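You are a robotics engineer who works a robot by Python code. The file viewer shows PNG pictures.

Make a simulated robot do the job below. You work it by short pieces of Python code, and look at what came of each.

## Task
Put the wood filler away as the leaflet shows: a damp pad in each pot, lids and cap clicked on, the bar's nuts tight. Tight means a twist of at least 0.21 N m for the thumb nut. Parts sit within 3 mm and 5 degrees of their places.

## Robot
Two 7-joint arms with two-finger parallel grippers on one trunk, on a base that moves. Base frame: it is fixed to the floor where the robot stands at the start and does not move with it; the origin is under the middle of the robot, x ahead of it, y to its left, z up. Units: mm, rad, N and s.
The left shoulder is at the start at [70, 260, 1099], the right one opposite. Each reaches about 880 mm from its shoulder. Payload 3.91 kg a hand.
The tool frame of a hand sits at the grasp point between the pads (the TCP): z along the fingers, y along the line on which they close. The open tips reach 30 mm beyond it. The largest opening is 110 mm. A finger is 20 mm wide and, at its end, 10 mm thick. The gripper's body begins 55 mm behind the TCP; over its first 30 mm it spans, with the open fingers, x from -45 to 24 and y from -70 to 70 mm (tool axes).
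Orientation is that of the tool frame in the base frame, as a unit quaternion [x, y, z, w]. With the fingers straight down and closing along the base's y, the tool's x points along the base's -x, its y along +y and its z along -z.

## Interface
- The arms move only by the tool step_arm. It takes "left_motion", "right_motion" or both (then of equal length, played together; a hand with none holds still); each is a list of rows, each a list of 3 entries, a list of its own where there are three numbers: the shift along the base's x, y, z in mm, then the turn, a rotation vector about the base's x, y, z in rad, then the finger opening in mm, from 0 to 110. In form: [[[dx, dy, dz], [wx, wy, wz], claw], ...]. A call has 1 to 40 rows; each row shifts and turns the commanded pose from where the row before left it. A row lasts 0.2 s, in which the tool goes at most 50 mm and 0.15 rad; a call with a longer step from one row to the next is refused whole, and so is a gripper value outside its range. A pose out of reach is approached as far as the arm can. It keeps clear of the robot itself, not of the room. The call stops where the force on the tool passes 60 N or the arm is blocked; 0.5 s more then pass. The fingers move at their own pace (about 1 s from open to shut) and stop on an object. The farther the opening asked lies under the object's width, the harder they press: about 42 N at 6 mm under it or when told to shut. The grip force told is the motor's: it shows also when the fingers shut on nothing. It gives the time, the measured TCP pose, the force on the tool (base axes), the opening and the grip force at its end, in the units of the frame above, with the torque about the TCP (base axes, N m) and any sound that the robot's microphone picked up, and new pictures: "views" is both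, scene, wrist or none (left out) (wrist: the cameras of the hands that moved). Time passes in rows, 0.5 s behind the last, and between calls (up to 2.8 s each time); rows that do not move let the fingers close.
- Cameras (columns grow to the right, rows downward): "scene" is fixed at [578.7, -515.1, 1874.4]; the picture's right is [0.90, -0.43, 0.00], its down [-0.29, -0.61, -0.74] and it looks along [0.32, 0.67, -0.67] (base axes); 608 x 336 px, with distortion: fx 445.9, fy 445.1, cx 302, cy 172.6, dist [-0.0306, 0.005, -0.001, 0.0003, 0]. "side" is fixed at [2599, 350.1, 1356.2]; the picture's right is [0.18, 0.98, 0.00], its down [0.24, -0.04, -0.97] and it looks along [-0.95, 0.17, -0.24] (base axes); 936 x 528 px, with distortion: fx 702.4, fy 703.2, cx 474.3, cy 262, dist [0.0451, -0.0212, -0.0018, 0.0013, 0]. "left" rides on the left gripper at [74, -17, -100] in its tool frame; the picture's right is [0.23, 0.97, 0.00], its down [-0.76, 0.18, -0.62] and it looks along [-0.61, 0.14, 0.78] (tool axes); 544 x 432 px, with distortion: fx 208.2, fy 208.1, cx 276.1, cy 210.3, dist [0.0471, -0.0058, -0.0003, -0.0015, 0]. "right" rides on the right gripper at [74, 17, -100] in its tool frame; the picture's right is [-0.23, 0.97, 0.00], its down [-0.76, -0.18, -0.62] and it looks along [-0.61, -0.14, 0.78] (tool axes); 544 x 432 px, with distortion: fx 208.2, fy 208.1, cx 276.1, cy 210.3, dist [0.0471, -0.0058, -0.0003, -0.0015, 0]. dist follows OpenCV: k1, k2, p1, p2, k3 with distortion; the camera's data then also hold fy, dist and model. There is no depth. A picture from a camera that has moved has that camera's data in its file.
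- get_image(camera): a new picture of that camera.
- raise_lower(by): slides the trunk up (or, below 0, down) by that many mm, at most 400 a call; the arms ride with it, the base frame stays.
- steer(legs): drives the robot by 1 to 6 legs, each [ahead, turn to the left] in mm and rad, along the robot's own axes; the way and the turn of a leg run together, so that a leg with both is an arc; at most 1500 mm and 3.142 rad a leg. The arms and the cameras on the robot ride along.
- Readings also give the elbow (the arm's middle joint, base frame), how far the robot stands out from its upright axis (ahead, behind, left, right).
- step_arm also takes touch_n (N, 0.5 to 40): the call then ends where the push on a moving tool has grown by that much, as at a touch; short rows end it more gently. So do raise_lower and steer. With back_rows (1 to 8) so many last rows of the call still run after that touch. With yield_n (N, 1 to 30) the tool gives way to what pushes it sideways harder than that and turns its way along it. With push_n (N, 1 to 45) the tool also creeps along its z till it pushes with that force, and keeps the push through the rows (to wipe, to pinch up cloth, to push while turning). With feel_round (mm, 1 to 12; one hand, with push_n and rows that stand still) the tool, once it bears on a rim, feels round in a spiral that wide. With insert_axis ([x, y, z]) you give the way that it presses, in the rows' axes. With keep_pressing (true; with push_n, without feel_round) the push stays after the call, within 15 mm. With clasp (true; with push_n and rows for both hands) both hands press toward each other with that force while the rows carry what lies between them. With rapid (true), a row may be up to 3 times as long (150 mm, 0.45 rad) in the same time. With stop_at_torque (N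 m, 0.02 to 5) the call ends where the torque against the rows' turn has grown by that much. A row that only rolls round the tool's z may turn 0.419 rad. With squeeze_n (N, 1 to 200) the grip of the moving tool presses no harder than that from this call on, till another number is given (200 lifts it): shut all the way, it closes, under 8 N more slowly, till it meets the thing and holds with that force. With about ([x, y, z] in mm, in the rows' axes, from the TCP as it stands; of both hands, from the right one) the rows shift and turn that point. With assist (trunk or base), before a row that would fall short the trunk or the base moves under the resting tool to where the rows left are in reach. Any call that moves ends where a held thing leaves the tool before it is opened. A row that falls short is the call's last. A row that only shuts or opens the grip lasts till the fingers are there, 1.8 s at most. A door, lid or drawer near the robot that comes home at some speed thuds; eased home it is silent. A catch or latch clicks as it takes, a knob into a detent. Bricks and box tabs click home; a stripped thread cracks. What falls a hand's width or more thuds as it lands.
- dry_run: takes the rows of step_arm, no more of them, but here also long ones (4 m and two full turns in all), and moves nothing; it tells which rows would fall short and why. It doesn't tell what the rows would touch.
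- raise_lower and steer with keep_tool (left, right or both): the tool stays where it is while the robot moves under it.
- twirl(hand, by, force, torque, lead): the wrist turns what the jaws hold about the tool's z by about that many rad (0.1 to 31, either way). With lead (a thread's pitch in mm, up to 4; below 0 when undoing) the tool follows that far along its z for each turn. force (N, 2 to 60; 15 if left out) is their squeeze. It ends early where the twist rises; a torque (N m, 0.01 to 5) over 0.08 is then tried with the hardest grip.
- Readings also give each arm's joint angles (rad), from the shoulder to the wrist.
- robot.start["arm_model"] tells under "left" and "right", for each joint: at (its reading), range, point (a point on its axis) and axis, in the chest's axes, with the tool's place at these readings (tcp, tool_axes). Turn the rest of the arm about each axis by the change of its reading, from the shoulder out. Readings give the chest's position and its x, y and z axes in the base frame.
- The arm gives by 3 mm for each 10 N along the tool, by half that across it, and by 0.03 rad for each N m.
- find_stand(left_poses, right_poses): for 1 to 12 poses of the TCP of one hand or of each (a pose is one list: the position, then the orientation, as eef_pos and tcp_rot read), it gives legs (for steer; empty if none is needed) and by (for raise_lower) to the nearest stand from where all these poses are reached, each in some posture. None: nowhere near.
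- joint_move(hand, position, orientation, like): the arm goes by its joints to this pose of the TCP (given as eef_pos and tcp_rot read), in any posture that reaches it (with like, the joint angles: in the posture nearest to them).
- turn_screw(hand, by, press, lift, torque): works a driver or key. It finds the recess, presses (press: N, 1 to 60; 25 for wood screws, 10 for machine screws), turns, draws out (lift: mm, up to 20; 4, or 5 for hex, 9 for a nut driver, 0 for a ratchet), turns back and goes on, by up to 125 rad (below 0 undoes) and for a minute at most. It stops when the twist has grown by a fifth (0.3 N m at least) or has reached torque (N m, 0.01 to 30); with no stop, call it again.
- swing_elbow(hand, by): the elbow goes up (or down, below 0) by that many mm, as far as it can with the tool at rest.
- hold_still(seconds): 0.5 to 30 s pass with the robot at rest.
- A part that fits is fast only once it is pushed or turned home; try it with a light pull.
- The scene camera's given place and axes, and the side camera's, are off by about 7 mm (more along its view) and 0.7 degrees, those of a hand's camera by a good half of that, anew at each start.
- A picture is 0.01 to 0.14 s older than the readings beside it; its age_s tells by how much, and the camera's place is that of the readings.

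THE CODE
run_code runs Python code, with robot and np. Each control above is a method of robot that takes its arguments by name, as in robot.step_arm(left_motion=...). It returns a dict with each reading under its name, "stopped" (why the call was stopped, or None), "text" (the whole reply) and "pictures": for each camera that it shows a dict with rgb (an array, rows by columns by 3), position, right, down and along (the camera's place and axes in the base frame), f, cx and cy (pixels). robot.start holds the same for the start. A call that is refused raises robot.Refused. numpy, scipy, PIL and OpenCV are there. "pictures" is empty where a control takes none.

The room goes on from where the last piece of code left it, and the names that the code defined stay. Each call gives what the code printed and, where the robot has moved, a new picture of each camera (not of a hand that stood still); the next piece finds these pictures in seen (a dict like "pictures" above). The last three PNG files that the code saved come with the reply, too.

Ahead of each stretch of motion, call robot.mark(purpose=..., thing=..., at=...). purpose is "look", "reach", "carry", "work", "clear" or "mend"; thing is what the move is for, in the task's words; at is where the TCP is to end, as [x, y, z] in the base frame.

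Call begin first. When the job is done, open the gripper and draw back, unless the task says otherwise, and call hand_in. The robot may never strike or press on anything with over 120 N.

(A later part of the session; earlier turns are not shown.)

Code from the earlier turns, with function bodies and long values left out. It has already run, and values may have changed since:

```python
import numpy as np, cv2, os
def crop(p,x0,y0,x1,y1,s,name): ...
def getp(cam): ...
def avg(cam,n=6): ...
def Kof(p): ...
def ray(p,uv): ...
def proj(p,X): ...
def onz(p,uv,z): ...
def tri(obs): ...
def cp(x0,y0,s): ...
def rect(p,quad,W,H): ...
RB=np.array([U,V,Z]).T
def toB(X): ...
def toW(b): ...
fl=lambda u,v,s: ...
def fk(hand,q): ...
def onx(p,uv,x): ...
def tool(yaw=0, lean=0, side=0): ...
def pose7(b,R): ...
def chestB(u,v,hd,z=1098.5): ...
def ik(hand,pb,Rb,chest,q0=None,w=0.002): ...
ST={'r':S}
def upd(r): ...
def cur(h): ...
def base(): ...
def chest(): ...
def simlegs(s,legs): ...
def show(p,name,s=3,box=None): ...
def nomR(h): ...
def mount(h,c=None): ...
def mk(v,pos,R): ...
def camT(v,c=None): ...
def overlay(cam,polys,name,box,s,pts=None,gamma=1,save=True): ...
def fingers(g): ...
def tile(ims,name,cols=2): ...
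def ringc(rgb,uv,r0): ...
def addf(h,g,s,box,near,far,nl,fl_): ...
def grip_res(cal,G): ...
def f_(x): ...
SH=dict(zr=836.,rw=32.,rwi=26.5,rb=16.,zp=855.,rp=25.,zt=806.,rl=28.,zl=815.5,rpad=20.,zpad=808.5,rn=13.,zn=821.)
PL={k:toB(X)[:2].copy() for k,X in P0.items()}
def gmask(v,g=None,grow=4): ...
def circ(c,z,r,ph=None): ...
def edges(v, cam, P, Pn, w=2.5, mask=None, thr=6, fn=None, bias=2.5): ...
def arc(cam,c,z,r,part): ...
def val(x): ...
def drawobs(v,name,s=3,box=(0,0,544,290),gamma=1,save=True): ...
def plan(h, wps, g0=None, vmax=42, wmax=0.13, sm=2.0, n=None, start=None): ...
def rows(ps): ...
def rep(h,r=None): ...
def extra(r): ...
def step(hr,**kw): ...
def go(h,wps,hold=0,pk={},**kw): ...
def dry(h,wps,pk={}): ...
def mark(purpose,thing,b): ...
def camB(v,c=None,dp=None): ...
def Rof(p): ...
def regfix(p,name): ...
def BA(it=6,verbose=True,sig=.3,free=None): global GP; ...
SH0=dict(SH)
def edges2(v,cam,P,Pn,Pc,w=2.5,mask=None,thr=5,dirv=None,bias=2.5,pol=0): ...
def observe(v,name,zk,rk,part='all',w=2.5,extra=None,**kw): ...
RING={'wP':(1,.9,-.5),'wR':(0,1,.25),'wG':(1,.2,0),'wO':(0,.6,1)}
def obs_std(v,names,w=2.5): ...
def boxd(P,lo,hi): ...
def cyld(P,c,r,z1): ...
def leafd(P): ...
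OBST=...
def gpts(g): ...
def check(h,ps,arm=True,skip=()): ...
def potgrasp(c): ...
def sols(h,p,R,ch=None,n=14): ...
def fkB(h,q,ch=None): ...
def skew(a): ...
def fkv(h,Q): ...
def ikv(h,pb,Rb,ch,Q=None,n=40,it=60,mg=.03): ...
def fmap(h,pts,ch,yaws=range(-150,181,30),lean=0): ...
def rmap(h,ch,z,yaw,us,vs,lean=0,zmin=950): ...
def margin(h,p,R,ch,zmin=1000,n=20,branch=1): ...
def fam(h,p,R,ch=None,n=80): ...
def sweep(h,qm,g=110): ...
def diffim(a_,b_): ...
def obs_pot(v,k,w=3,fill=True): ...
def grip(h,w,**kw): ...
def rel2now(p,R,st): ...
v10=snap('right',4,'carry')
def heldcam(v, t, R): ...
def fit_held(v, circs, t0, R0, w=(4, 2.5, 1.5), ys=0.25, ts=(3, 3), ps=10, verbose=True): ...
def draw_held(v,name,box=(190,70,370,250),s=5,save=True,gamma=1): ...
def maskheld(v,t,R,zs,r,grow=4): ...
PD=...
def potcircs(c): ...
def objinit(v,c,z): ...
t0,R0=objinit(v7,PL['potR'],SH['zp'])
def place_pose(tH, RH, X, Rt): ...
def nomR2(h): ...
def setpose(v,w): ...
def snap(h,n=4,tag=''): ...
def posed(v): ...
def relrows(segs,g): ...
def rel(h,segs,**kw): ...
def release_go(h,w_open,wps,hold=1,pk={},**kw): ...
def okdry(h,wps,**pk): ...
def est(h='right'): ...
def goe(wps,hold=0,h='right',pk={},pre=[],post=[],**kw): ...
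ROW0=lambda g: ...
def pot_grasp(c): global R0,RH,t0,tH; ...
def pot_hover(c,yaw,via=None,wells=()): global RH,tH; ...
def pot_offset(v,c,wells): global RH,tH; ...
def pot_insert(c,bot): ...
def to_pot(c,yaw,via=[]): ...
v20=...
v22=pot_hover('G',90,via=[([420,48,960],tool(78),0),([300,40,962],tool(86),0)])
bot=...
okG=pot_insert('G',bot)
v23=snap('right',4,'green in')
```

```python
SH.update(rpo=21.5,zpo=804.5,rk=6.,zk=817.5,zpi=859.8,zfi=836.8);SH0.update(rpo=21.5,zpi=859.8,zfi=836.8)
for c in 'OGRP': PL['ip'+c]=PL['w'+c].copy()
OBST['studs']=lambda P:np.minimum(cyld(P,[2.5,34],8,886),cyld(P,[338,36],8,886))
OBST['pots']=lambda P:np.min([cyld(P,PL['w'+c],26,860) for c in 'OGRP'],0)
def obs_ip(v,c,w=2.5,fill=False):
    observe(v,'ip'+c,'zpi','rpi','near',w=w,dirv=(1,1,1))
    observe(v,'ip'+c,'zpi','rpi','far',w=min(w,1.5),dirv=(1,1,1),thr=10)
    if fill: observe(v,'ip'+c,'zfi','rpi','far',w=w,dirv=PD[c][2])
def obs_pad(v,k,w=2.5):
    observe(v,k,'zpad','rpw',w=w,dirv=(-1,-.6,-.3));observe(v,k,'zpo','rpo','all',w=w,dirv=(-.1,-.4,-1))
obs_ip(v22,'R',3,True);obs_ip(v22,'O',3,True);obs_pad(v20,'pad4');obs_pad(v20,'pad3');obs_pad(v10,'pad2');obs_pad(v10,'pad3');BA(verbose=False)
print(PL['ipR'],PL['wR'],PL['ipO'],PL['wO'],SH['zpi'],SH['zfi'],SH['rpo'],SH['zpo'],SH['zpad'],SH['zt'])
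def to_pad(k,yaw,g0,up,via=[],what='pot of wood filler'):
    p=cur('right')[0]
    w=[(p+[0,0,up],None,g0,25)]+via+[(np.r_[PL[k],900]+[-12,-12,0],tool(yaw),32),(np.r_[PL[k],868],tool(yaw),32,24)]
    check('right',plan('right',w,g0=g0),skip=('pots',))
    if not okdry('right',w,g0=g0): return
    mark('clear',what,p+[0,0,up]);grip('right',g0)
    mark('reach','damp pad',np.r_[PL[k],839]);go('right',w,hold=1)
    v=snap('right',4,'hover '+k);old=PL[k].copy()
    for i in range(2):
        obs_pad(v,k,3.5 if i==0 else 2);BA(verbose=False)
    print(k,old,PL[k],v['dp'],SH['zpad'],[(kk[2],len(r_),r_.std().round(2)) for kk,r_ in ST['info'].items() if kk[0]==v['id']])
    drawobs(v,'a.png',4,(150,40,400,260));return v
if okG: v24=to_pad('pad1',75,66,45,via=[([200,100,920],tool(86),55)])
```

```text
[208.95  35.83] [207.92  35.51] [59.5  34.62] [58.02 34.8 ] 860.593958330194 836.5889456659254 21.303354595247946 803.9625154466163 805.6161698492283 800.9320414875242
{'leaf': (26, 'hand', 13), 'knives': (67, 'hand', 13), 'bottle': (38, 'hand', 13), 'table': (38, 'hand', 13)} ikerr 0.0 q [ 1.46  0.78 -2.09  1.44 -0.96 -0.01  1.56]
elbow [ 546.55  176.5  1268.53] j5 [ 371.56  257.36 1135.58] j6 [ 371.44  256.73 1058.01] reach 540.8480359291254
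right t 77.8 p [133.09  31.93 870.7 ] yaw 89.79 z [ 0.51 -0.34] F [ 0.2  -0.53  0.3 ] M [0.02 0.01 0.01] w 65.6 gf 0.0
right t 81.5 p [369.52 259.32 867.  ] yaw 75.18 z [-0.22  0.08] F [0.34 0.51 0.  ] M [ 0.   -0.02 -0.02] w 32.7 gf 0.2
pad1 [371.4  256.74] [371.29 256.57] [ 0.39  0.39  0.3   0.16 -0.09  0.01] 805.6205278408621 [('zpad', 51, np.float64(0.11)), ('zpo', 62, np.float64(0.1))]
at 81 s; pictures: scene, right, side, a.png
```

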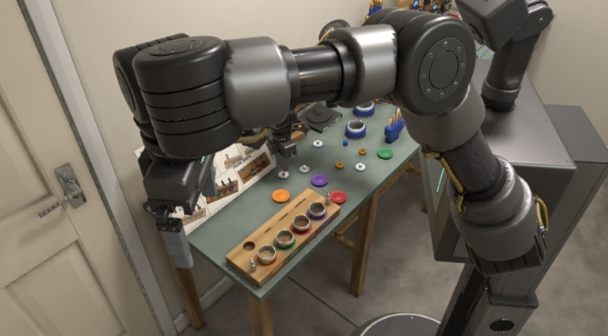

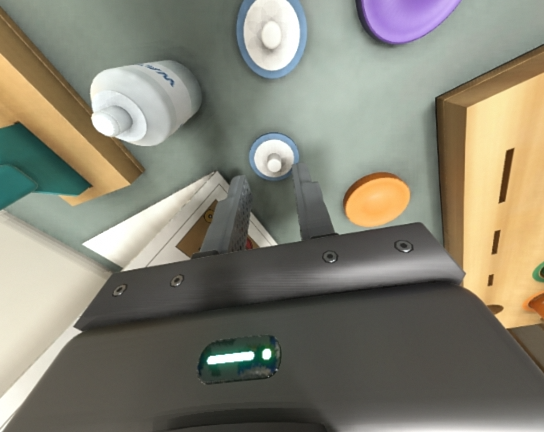

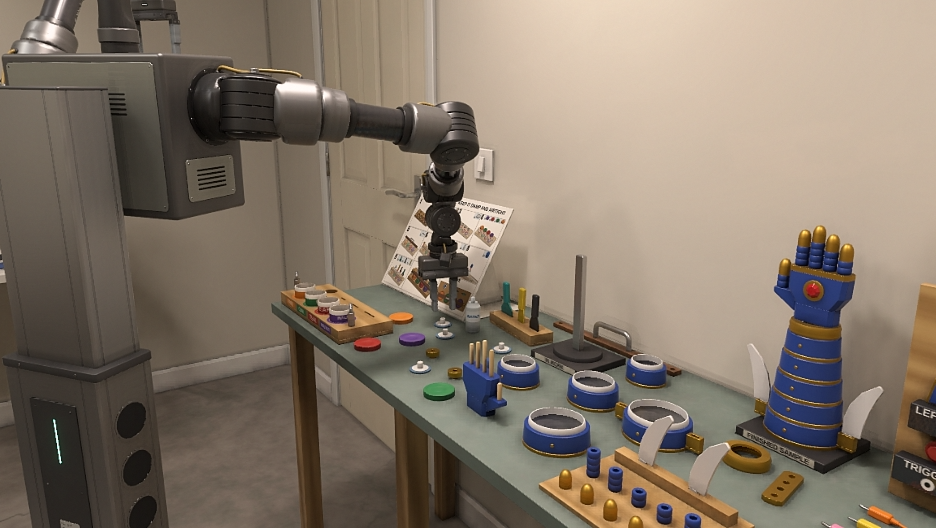

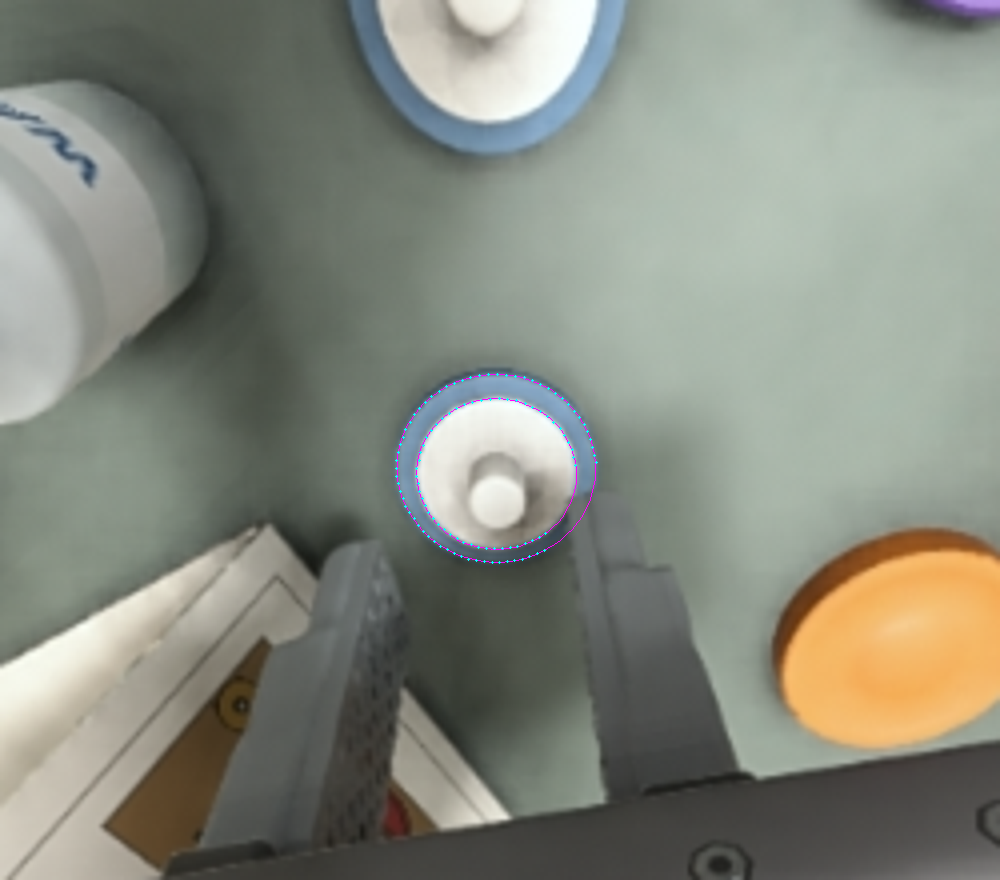

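```python
print(v23['tp0'],v23['tp'])
observe(v23,'wG','zr','rw',w=4,dirv=RING['wG']);obs_ip(v23,'R',4,True);obs_pad(v24,'pad2');obs_std(v24,['lidO','lidP'],2);BA(verbose=False);print(v23['dp'],posed(v23)[0])
tH,RH=fit_held(v23,potcircs('G')[:3],t0,R0);p,R=posed(v23);print('green rim',p+R@tH,np.degrees(R@RH[:,2])[:2],PL['wG'])
LOG=[];CMD={'right':est()[0].copy()}
_step0=step
def step(hr,**kw):
    c0={h:CMD.get(h,cur(h)[0]).copy() for h in hr}
    r=_step0(hr,**kw)
    for h,rw in hr.items():
        D=np.array([x[0] for x in rw])@RB;C=c0[h]+np.vstack([np.zeros(3),np.cumsum(D,0)]);c=C[-1]
        if r['stopped'] or kw.get('push_n'):
            import re
            m=re.search(r'row (\d+)',r['stopped'] or '')
            c=C[int(m.group(1))].copy() if m else c.copy();c[2]=cur(h)[0][2]-np.mean([l[1][2] for l in LOG[-8:]] or [0])
        CMD[h]=c;LOG.append((r['t'],cur(h)[0]-c,c));print('   meas-cmd',LOG[-1][1])
    return r
def padcircs(): 
    z0=SH['zpad'];return [(0,SH['rpw'],'all',(-1,-.6,-.3)),(SH['zpo']-z0,SH['rpo'],'all',(-.1,-.4,-1))]
def pad_grasp(k):
    global tH,RH,t0,R0
    R=est()[1];R=tool(np.degrees(np.arctan2(-R[1,1],-R[0,1])))
    goe([(np.r_[PL[k],SH['zpad']+33.3],R,26,15)],hold=1,post=[ROW0(0)],squeeze_n=14)
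    v=snap('right',4,'held '+k);t0,R0=objinit(v,PL[k],SH['zpad'])
    tH,RH=fit_held(v,padcircs(),t0,R0,ts=(1.5,1.5));print('expected',t0);draw_held(v,'a.png',(220,120,320,220),8);return v
v25=pad_grasp('pad1')
```

```text
[133.25  33.5  871.6 ] [132.76  33.64 871.61]
[-0.09  0.36 -0.08 -0.17 -0.34  0.25] [132.67  34.   871.53]
held t [ 0.89  0.14 11.96] up [ 0.   -0.01 -1.  ] dx [ 1.46 -0.29 -0.61 -0.6  -0.1 ] +- [0.16 0.07 0.34 0.5  0.37] rms 0.75
green rim [133.61  33.86 859.57] [-0.16  0.82] [132.8   35.18]
right t 84.1 p [371.46 255.07 839.2 ] yaw 75.18 z [-0.22  0.08] F [0.18 0.9  1.  ] M [ 0.03 -0.04 -0.01] w 10.6 gf 15.8
   meas-cmd [ 0.45 -1.79  0.73]
held t [-0.82  0.01 35.59] up [ 0.01 -0.   -1.  ] dx [-1.08  1.67  1.38 -0.19  0.76] +- [0.29 0.11 0.66 1.04 0.81] rms 0.36
expected [ 0.27 -1.67 34.21]
at 84 s; pictures: scene, right, side, a.png
```

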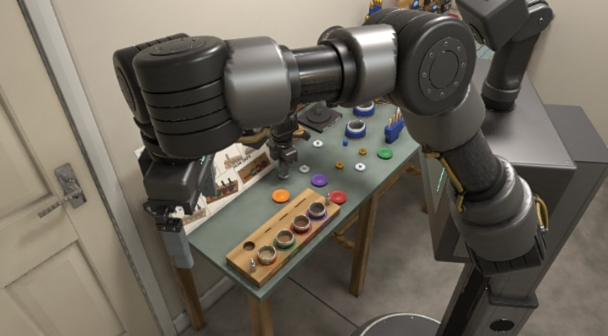

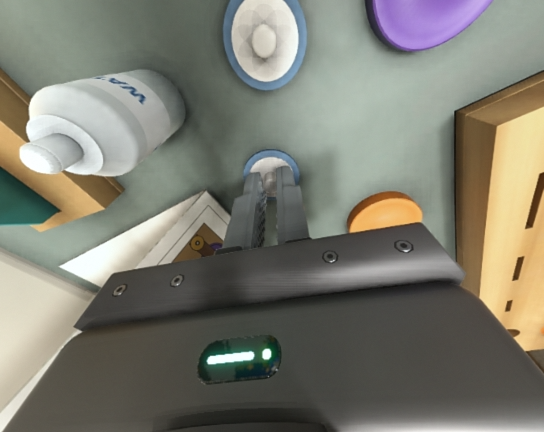

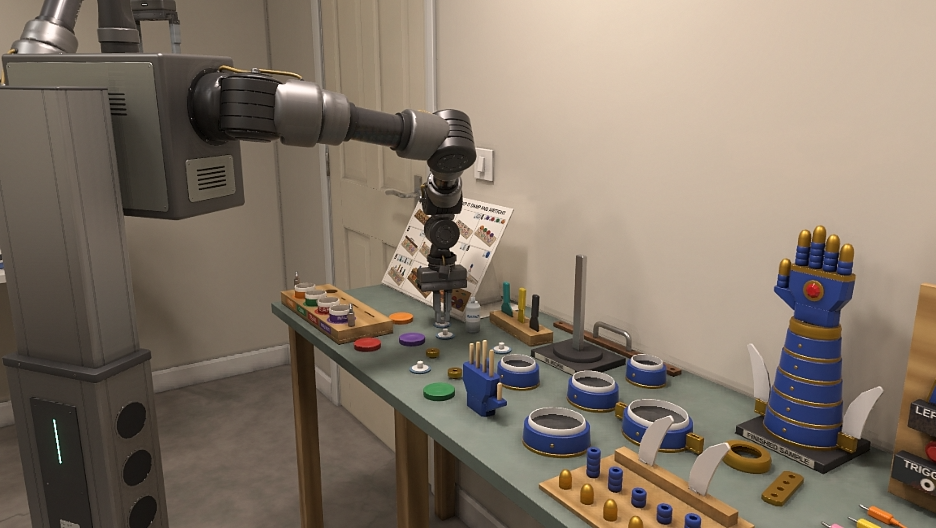

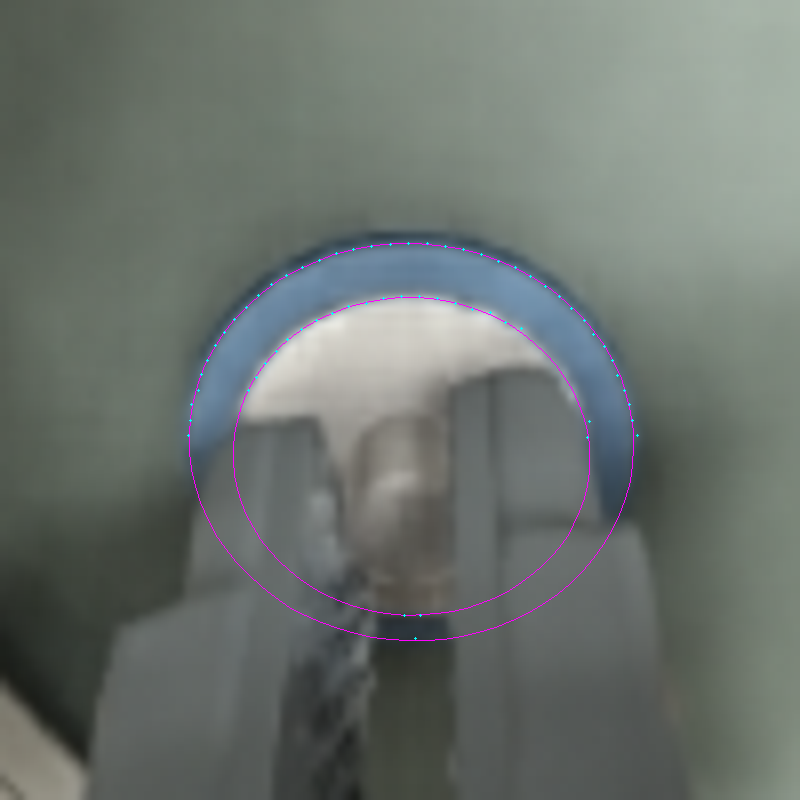

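```python
def bias():
    L=np.array([l[1] for l in LOG[-10:]]);return np.median(L,0)*.5+L.mean(0)*.5
def cstart(h='right',k=.25):
    p,R=est(h);return (CMD[h]+bias())*(1-k)+k*p,R
def goe(wps,hold=0,h='right',pk={},pre=[],post=[],k=.2,**kw):
    rw=list(pre)+rows(plan(h,wps,start=cstart(h,k),**pk));rw+=[[[0,0,0],[0,0,0],rw[-1][2]]]*hold+list(post)
    return step({h:rw},**kw)
PS=np.array([10,10,.5])
tH,RH=fit_held(v25,padcircs(),t0,R0,ts=(1,1),ps=PS)
def pad_hover(c,yaw,via=[]):
    global tH,RH
    pt,Rt=place_pose(tH,RH,np.r_[PL['ip'+c],SH['zpi']+4.7+8],tool(yaw));p=cur('right')[0]
    zc=922
    w=[([p[0],p[1],880],None,0,28)]+via+[([pt[0],pt[1],zc],Rt,0),(pt,Rt,0,8)]
    check('right',plan('right',w),arm=False,skip=('table',))
    if not okdry('right',w): return
    mark('carry','damp pad',pt-[0,0,31])
    goe(w,hold=1)
    v=snap('right',4,'pad over '+c);return v
def pad_offset(v,c,others=''):
    global tH,RH
    tH,RH=fit_held(v,padcircs(),t0,R0,ts=(1,1),ps=PS);maskheld(v,tH,RH,(0,-4.7),22,grow=3)
    for i in range(2):
        for o in c+others: obs_ip(v,o,3.5 if i==0 else 2)
        cam=camB(v);m=np.zeros((432,544),np.uint8)
        for o in c+others:
            cv2.fillConvexPoly(m,cv2.convexHull(np.round(proj(cam,np.vstack([circ(PL['ip'+o],z,27.5) for z in(SH['zr'],SH['zpi'])]))).astype(np.int32)),1)
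        m=cv2.dilate(m,np.ones((3,3),np.uint8))
        for o in c+others:
            if o!='O': observe(v,'w'+o,'zr','rw',w=2.5,dirv=RING['w'+o],extra=m)
        BA(verbose=False)
    p,R=posed(v);X=p+R@tH;print('pad',X,'up',np.degrees(R@RH[:,2])[:2],'pot',PL['ip'+c],PL['w'+c],SH['zpi'],v['dp'])
    tile([drawobs(v,'',4,(150,0,400,260),save=False),draw_held(v,'',(210,110,330,230),7,save=False)],'a.png')
    return X
v26=pad_hover('O',90,via=[([300,190,918],tool(80),0)])
X=pad_offset(v26,'O','G')
```

```text
held t [-0.57  0.07 35.03] up [ 0.01 -0.   -1.  ] dx [-0.84  1.74  0.82 -0.14  0.44] +- [0.28 0.11 0.63 0.82 0.71] rms 0.42
{'leaf': (26, 'hand', 0), 'knives': (67, 'hand', 1), 'bottle': (21, 'hand', 0), 'studs': (39, 'hand', 14), 'pots': (18, 'hand', 15)} ikerr 0 q [ 1.39  0.75 -2.09  1.37 -0.91 -0.01  1.52]
right t 87.8 p [ 59.5   32.84 907.3 ] yaw 89.90 z [0.21 0.42] F [ 0.28 -0.35  0.  ] M [-0.01  0.01 -0.03] w 10.5 gf 15.2
   meas-cmd [-0.03 -3.42  0.15]
held t [ 0.91  0.13 32.36] up [-0.03  0.03 -1.  ] dx [ 0.65  1.8  -1.85  1.41 -1.58] +- [0.47 0.12 0.97 1.31 1.19] rms 1.05
pad [ 60.32  34.56 875.19] up [-1.95 -1.87] pot [59.2  34.54] [57.99 34.55] 860.1623070126852 [ 0.18  0.66 -0.35  0.41  0.06  0.53]
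at 88 s; pictures: scene, right, side, a.png
```

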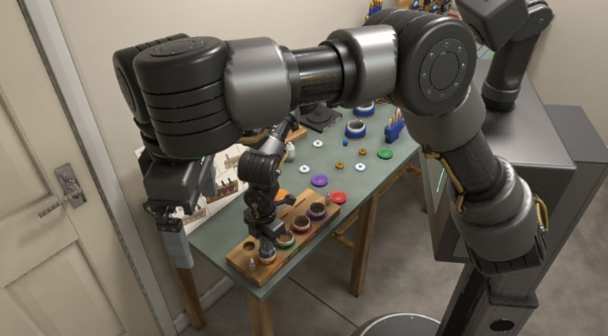

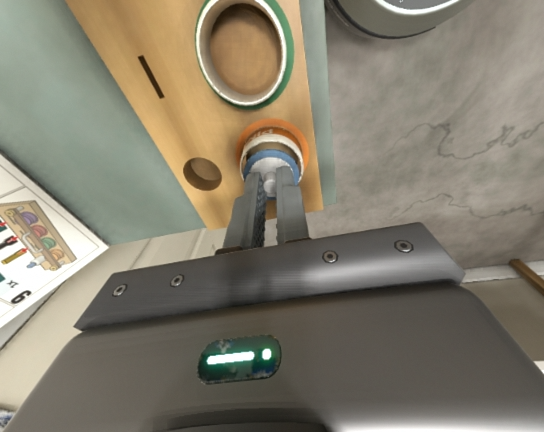

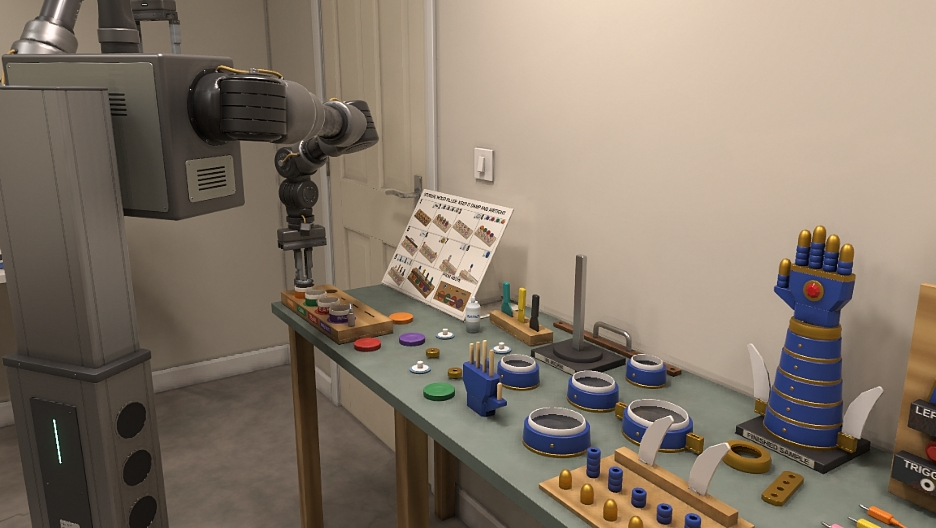

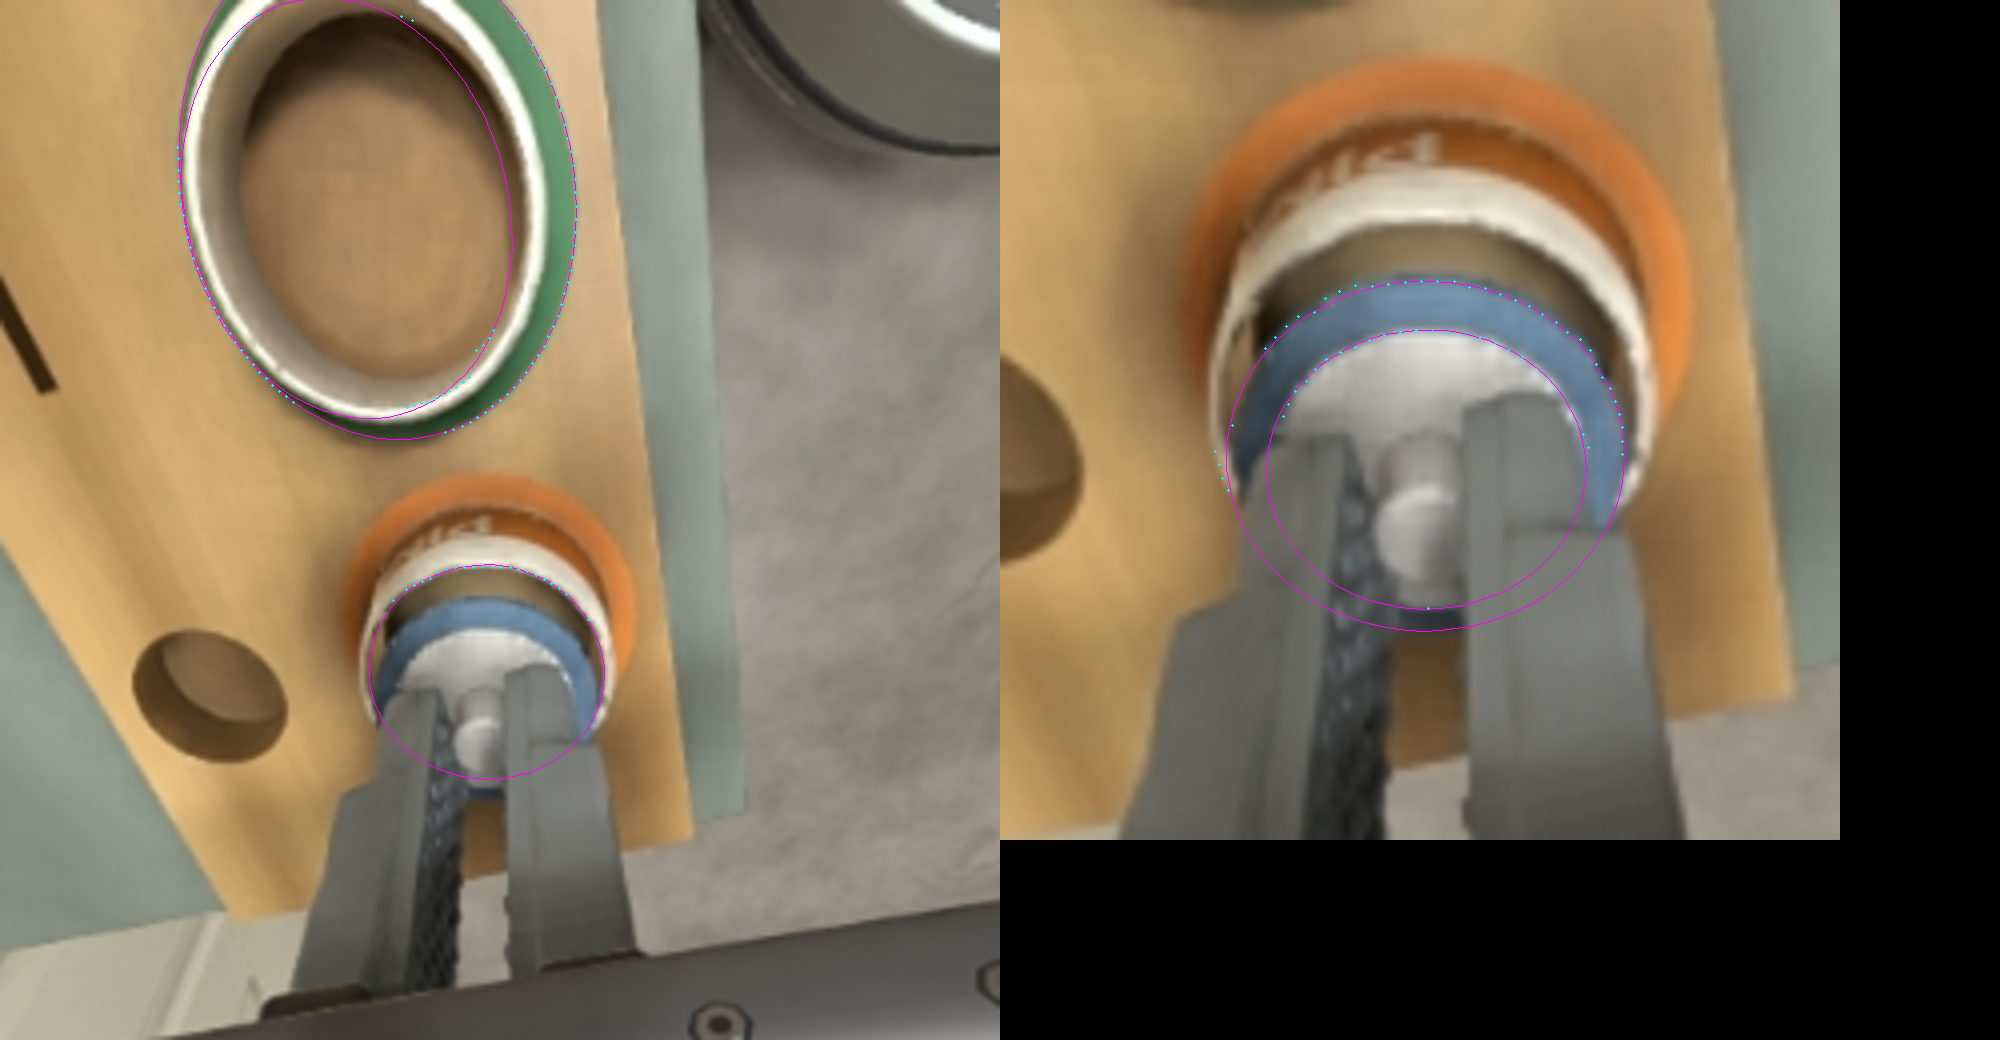

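```python
tH,RH=fit_held(v25,padcircs(),t0,R0,ts=(1,1),ps=PS)
PL['ipG']=np.array([133.6,33.9])
for i in range(2): obs_ip(v26,'G',2);BA(verbose=False)
p,R=posed(v26);X=p+R@tH;print(X,PL['ipO'],PL['ipG'],SH['zpi'],SH['zfi'],[(kk[1:3],len(r_),r_.std().round(2)) for kk,r_ in ST['info'].items() if kk[0]==v26['id']])
def pad_insert(c,X,f=.7):
    e=(PL['ip'+c]-X[:2])*f;z0=est()[0][2];tot=X[2]-4.7-SH['zfi']
    rel('right',[([e[0],e[1],-5],2),([0,0,-6],2),([0,0,-(tot-14)],4),([0,0,-6],5)],touch_n=2.5);d=z0-cur('right')[0][2];print('down',d,'expected',tot)
    return abs(d-tot)<2.5
okp=pad_insert('O',X)
v27=snap('right',4,'pad in O');show(v27,'a.png',6,(190,100,350,240))
```

```text
held t [-0.56  0.07 35.03] up [ 0.01 -0.   -1.  ] dx [-0.83  1.74  0.82 -0.14  0.44] +- [0.28 0.11 0.63 0.83 0.71] rms 0.42
[ 58.83  34.64 872.35] [59.28 34.52] [133.54  33.58] 860.2970042714452 836.3680914888098 [(('ipO', 'zpi'), 22, np.float64(0.28)), (('wG', 'zr'), 41, np.float64(0.11)), (('ipG', 'zpi'), 101, np.float64(0.17))]
right t 90.8 p [ 59.17  34.3  877.5 ] yaw 89.90 z [0.21 0.42] F [ 0.14 -0.17  0.2 ] M [-0.04 -0.03  0.01] w 10.5 gf 15.2
  >> stopped in row 13 (right hand): the force on the tool changed by as much as was asked; the commanded pose now lies on the row's line, as far along as the tool got ["stopped in row 13 (right hand): the force on the tool changed by as much as was asked; the commanded pose now lies on the row's line, as far along as the tool got"]
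   meas-cmd [-0.68 -1.87  0.44]
down 29.880453490872696 expected 31.282055170264243
at 91 s; pictures: scene, right, side, a.png
```

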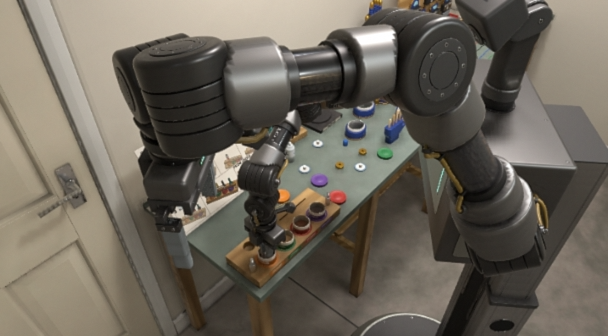

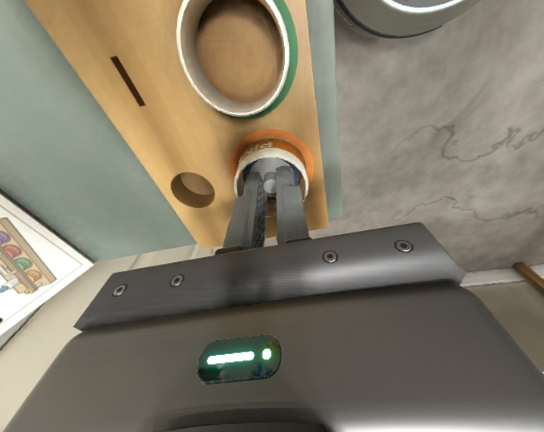

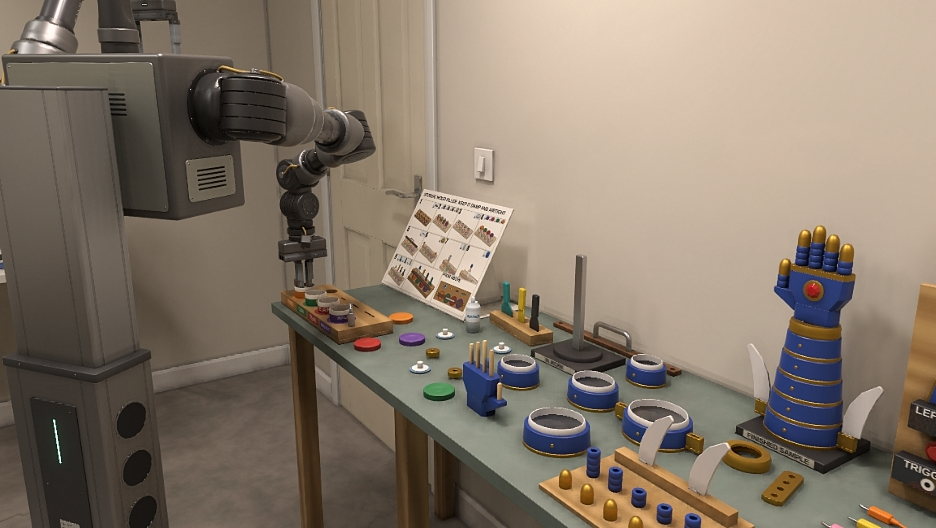

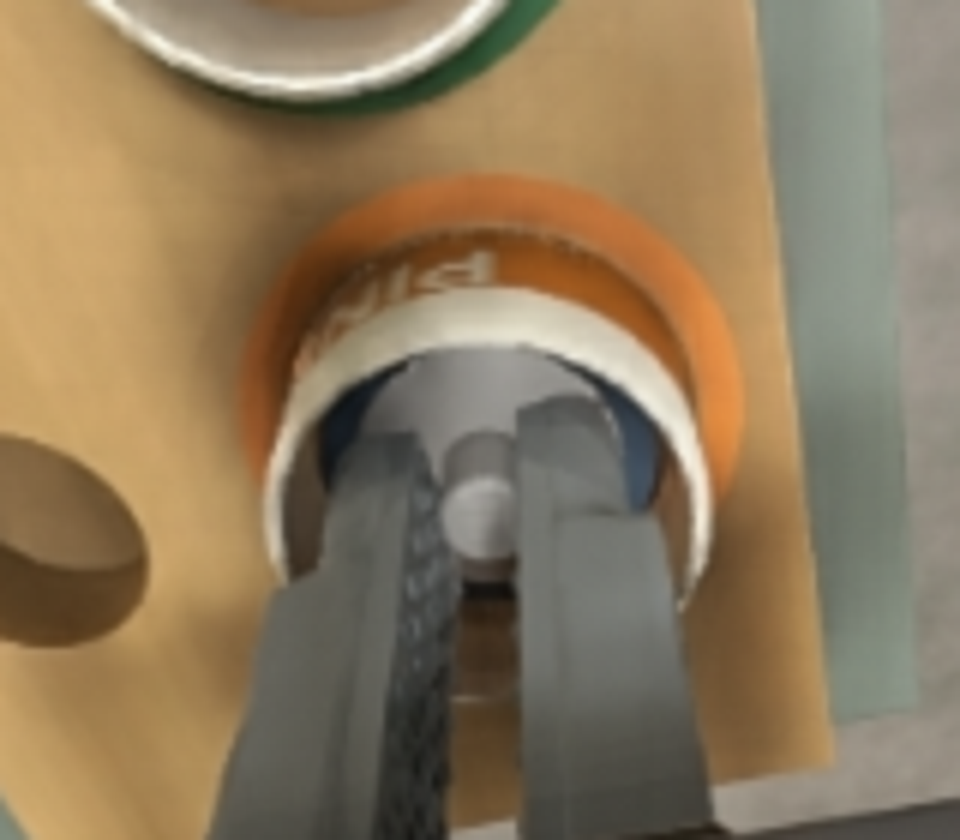

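```python
def to_pad(k,yaw,g0,up,via=[],what='damp pad'):
    p=cur('right')[0]
    w=[(p+[0,0,up],None,g0,22)]+via+[(np.r_[PL[k],895]+[-8,-8,0],tool(yaw),30),(np.r_[PL[k],866],tool(yaw),30,18)]
    check('right',plan('right',w,g0=g0),skip=('pots','table'))
    if not okdry('right',w,g0=g0): return
    mark('clear',what,p+[0,0,up]);grip('right',g0)
    mark('reach','damp pad',np.r_[PL[k],839]);goe(w,hold=1,k=0)
    v=snap('right',4,'hover '+k);old=PL[k].copy()
    for i in range(2):
        obs_pad(v,k,3.5 if i==0 else 2);BA(verbose=False)
    inf=[(kk[2],len(r_),r_.std().round(2)) for kk,r_ in ST['info'].items() if kk[0]==v['id']]
    print(k,old,PL[k],v['dp'],SH['zpad'],inf)
    drawobs(v,'b.png',4,(150,40,400,260))
    v['ok']=len(inf)==2 and all(n>35 and s_<.35 for _,n,s_ in inf)
    return v
def pad_grasp(k):
    global tH,RH,t0,R0
    R=est()[1];R=tool(np.degrees(np.arctan2(-R[1,1],-R[0,1])))
    goe([(np.r_[PL[k],SH['zpad']+33.3],R,26,15)],hold=1,post=[ROW0(0)],squeeze_n=14,k=.35)
    v=snap('right',4,'held '+k);t0,R0=objinit(v,PL[k],SH['zpad'])
    tH,RH=fit_held(v,padcircs(),t0,R0,ts=(.7,.7),ps=PS);print('expected',t0);draw_held(v,'c.png',(220,120,320,220),6);return v
v28=to_pad('pad2',70,16,42,via=[([130,110,922],tool(86),20)])
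if v28 is not None and v28['ok']: v29=pad_grasp('pad2')
```

```text
{'bottle': (23, 'hand', 16), 'studs': (39, 'hand', 0)} ikerr 0.0 q [ 1.43  0.98 -2.08  1.66 -0.95 -0.13  1.62]
elbow [ 621.27  160.77 1269.98] j5 [ 444.37  229.83 1132.96] j6 [ 441.5   220.39 1056.02] reach 497.9668798677698
right t 91.4 p [ 58.84  34.55 877.9 ] yaw 90.01 z [ 0.58 -0.01] F [0.04 0.09 0.1 ] M [-0.02  0.03  0.  ] w 15.5 gf 0.0
   meas-cmd [-1.   -1.62  0.84]
right t 95.1 p [442.47 220.82 866.3 ] yaw 70.13 z [-0.06  0.15] F [ 0.18 -0.08  0.2 ] M [-0.01  0.01 -0.02] w 29.4 gf 0.0
   meas-cmd [ 0.66 -1.58  0.86]
pad2 [441.48 220.4 ] [441.49 220.45] [-0.07 -0.17  0.18 -0.05  0.06  0.  ] 805.0892977656592 [('zpad', 49, np.float64(0.11)), ('zpo', 57, np.float64(0.1))]
right t 97.5 p [441.19 220.41 839.1 ] yaw 70.13 z [-0.21  0.09] F [-0.29  0.57  0.6 ] M [ 0.02 -0.02 -0.01] w 10.9 gf 16.6
   meas-cmd [-0.28 -1.72  1.4 ]
held t [ 0.15 -0.02 34.64] up [-0.  0. -1.] dx [-0.14 -0.19 -0.28  0.09 -0.04] +- [0.22 0.1  0.52 0.64 0.59] rms 0.35
expected [ 0.29  0.17 34.92]
at 98 s; pictures: scene, right, side, b.png, c.png
```

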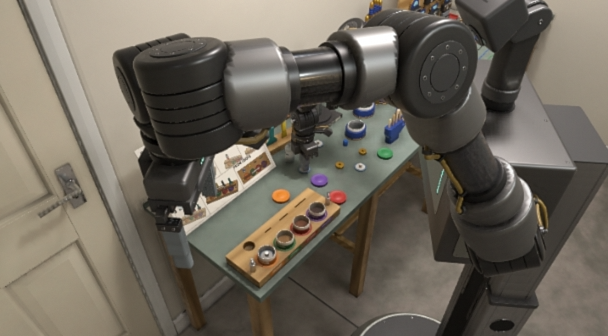

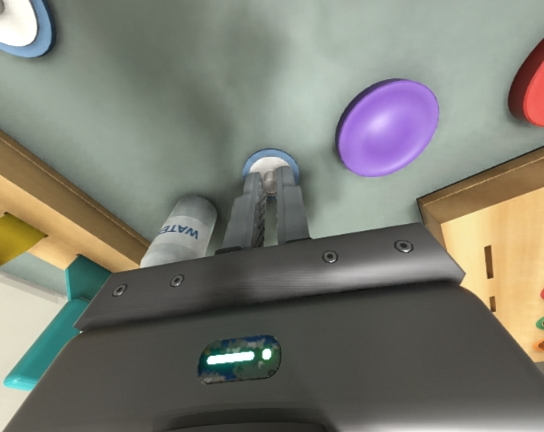

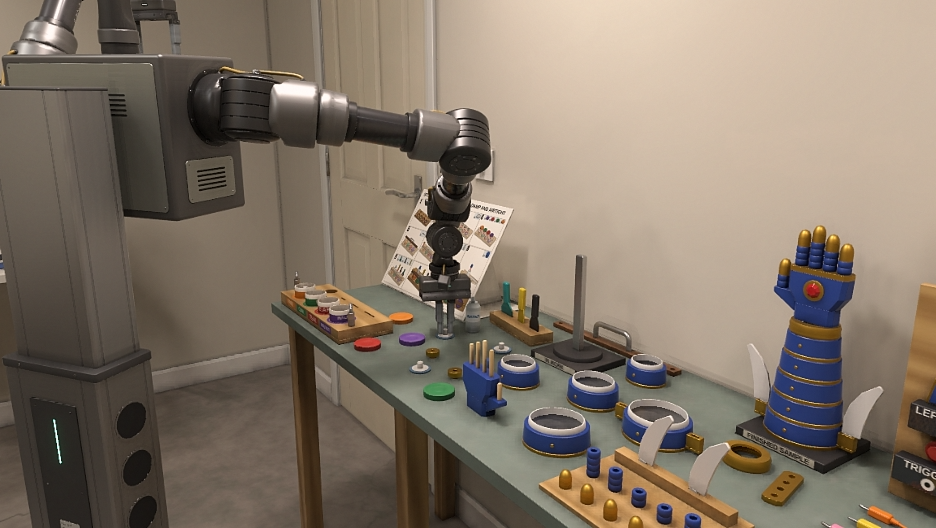

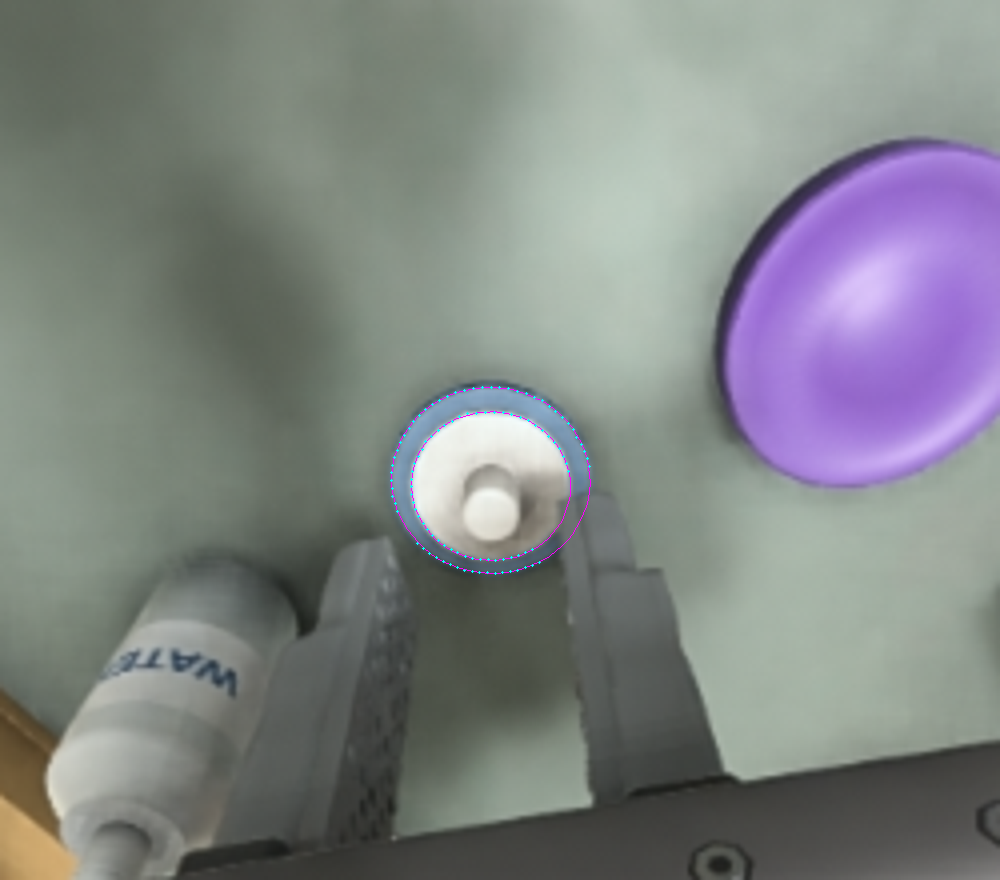

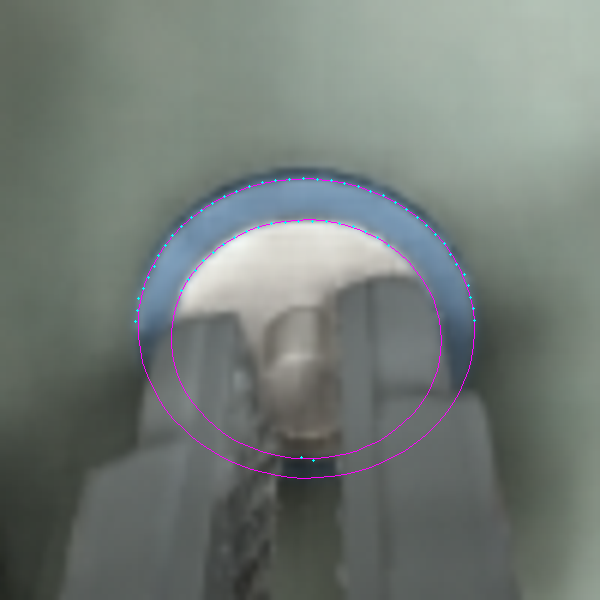

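```python
def obs_rack(v,cs,w=3):
    for i in range(2):
        for o in cs: obs_ip(v,o,w if i==0 else 2)
        cam=camB(v);m=np.zeros((432,544),np.uint8)
        for o in 'OGRP':
            P=np.vstack([circ(PL['ip'+o],z,27.5) for z in(SH['zr'],SH['zpi'])]);c=(P-cam['position'])@Rof(cam)
            if c[:,2].min()>15 and (np.hypot(c[:,0],c[:,1])/c[:,2]).max()<2.3: cv2.fillConvexPoly(m,cv2.convexHull(np.round(proj(cam,P)).astype(np.int32)),1)
        m=cv2.dilate(m,np.ones((3,3),np.uint8))
        for o in cs:
            if o!='O': observe(v,'w'+o,'zr','rw',w=2.5,dirv=RING['w'+o],extra=m)
        BA(verbose=False)
def infos(v): return [(kk[1],kk[2],len(r_),float(r_.std().round(2))) for kk,r_ in ST['info'].items() if kk[0]==v['id']]
def pad_offset(v,c,others=''):
    maskheld(v,tH,RH,(0,-4.7),22,grow=3);obs_rack(v,c+others)
    p,R=posed(v);X=p+R@tH;print('pad',X,'pot',PL['ip'+c],PL['w'+c],SH['zpi'],v['dp'],infos(v))
    tile([drawobs(v,'',3.2,(150,0,400,260),save=False),overlay(heldcam(v,tH,RH),[circ((0,0),z,r) for z,r,_,_ in padcircs()],'',(210,110,330,230),7,save=False)],'a.png')
    good=all(s_<.45 for *_,s_ in infos(v)) and any(k=='ip'+c and n>15 for k,_,n,_ in infos(v)) and np.linalg.norm(X[:2]-PL['ip'+c])<2.5
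    return X,good
SH['zfi']
def pad_insert(c,X,f=.6):
    e=(PL['ip'+c]-X[:2])*f;z0=est()[0][2];tot=X[2]-4.7-837.3
    rel('right',[([e[0],e[1],-5],2),([0,0,-6],2),([0,0,-(tot-14)],4),([0,0,-6],5)],touch_n=2.5);d=z0-cur('right')[0][2];print('down',d,'expected',tot)
    return abs(d-tot)<2.5
v30=pad_hover('G',90,via=[([370,185,918],tool(76),0)])
X,good=pad_offset(v30,'G','R')
if good: okp=pad_insert('G',X)
```

```text
{'bottle': (9, 'hand', 0), 'pots': (18, 'hand', 15)} ikerr 0 q [ 1.36  0.95 -2.07  1.6  -0.9  -0.14  1.59]
right t 100.8 p [135.21  34.71 906.  ] yaw 89.77 z [-0.5  -0.13] F [ 1.14 -0.4   0.1 ] M [ 0.   -0.04  0.03] w 10.9 gf 16.0
   meas-cmd [ 1.55 -0.72 -0.55]
pad [133.61  35.4  871.89] pot [133.82  33.59] [132.89  35.07] 859.9902828387657 [-0.77  0.28 -0.21  0.12 -0.13 -0.21] [('ipG', 'zpi', 26, 0.15), ('ipR', 'zpi', 97, 0.18), ('wG', 'zr', 61, 0.09), ('wR', 'zr', 43, 0.11)]
right t 103.8 p [134.76  31.73 877.8 ] yaw 89.77 z [-0.5  -0.13] F [-0.23 -0.77 -0.2 ] M [-0.    0.02  0.03] w 10.9 gf 16.4
  >> stopped in row 12 (right hand): the force on the tool changed by as much as was asked; the commanded pose now lies on the row's line, as far along as the tool got ["stopped in row 12 (right hand): the force on the tool changed by as much as was asked; the commanded pose now lies on the row's line, as far along as the tool got"]
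   meas-cmd [ 0.98 -2.61  0.55]
down 28.7275804051485 expected 29.88721032888691
at 104 s; pictures: scene, right, side, a.png
```

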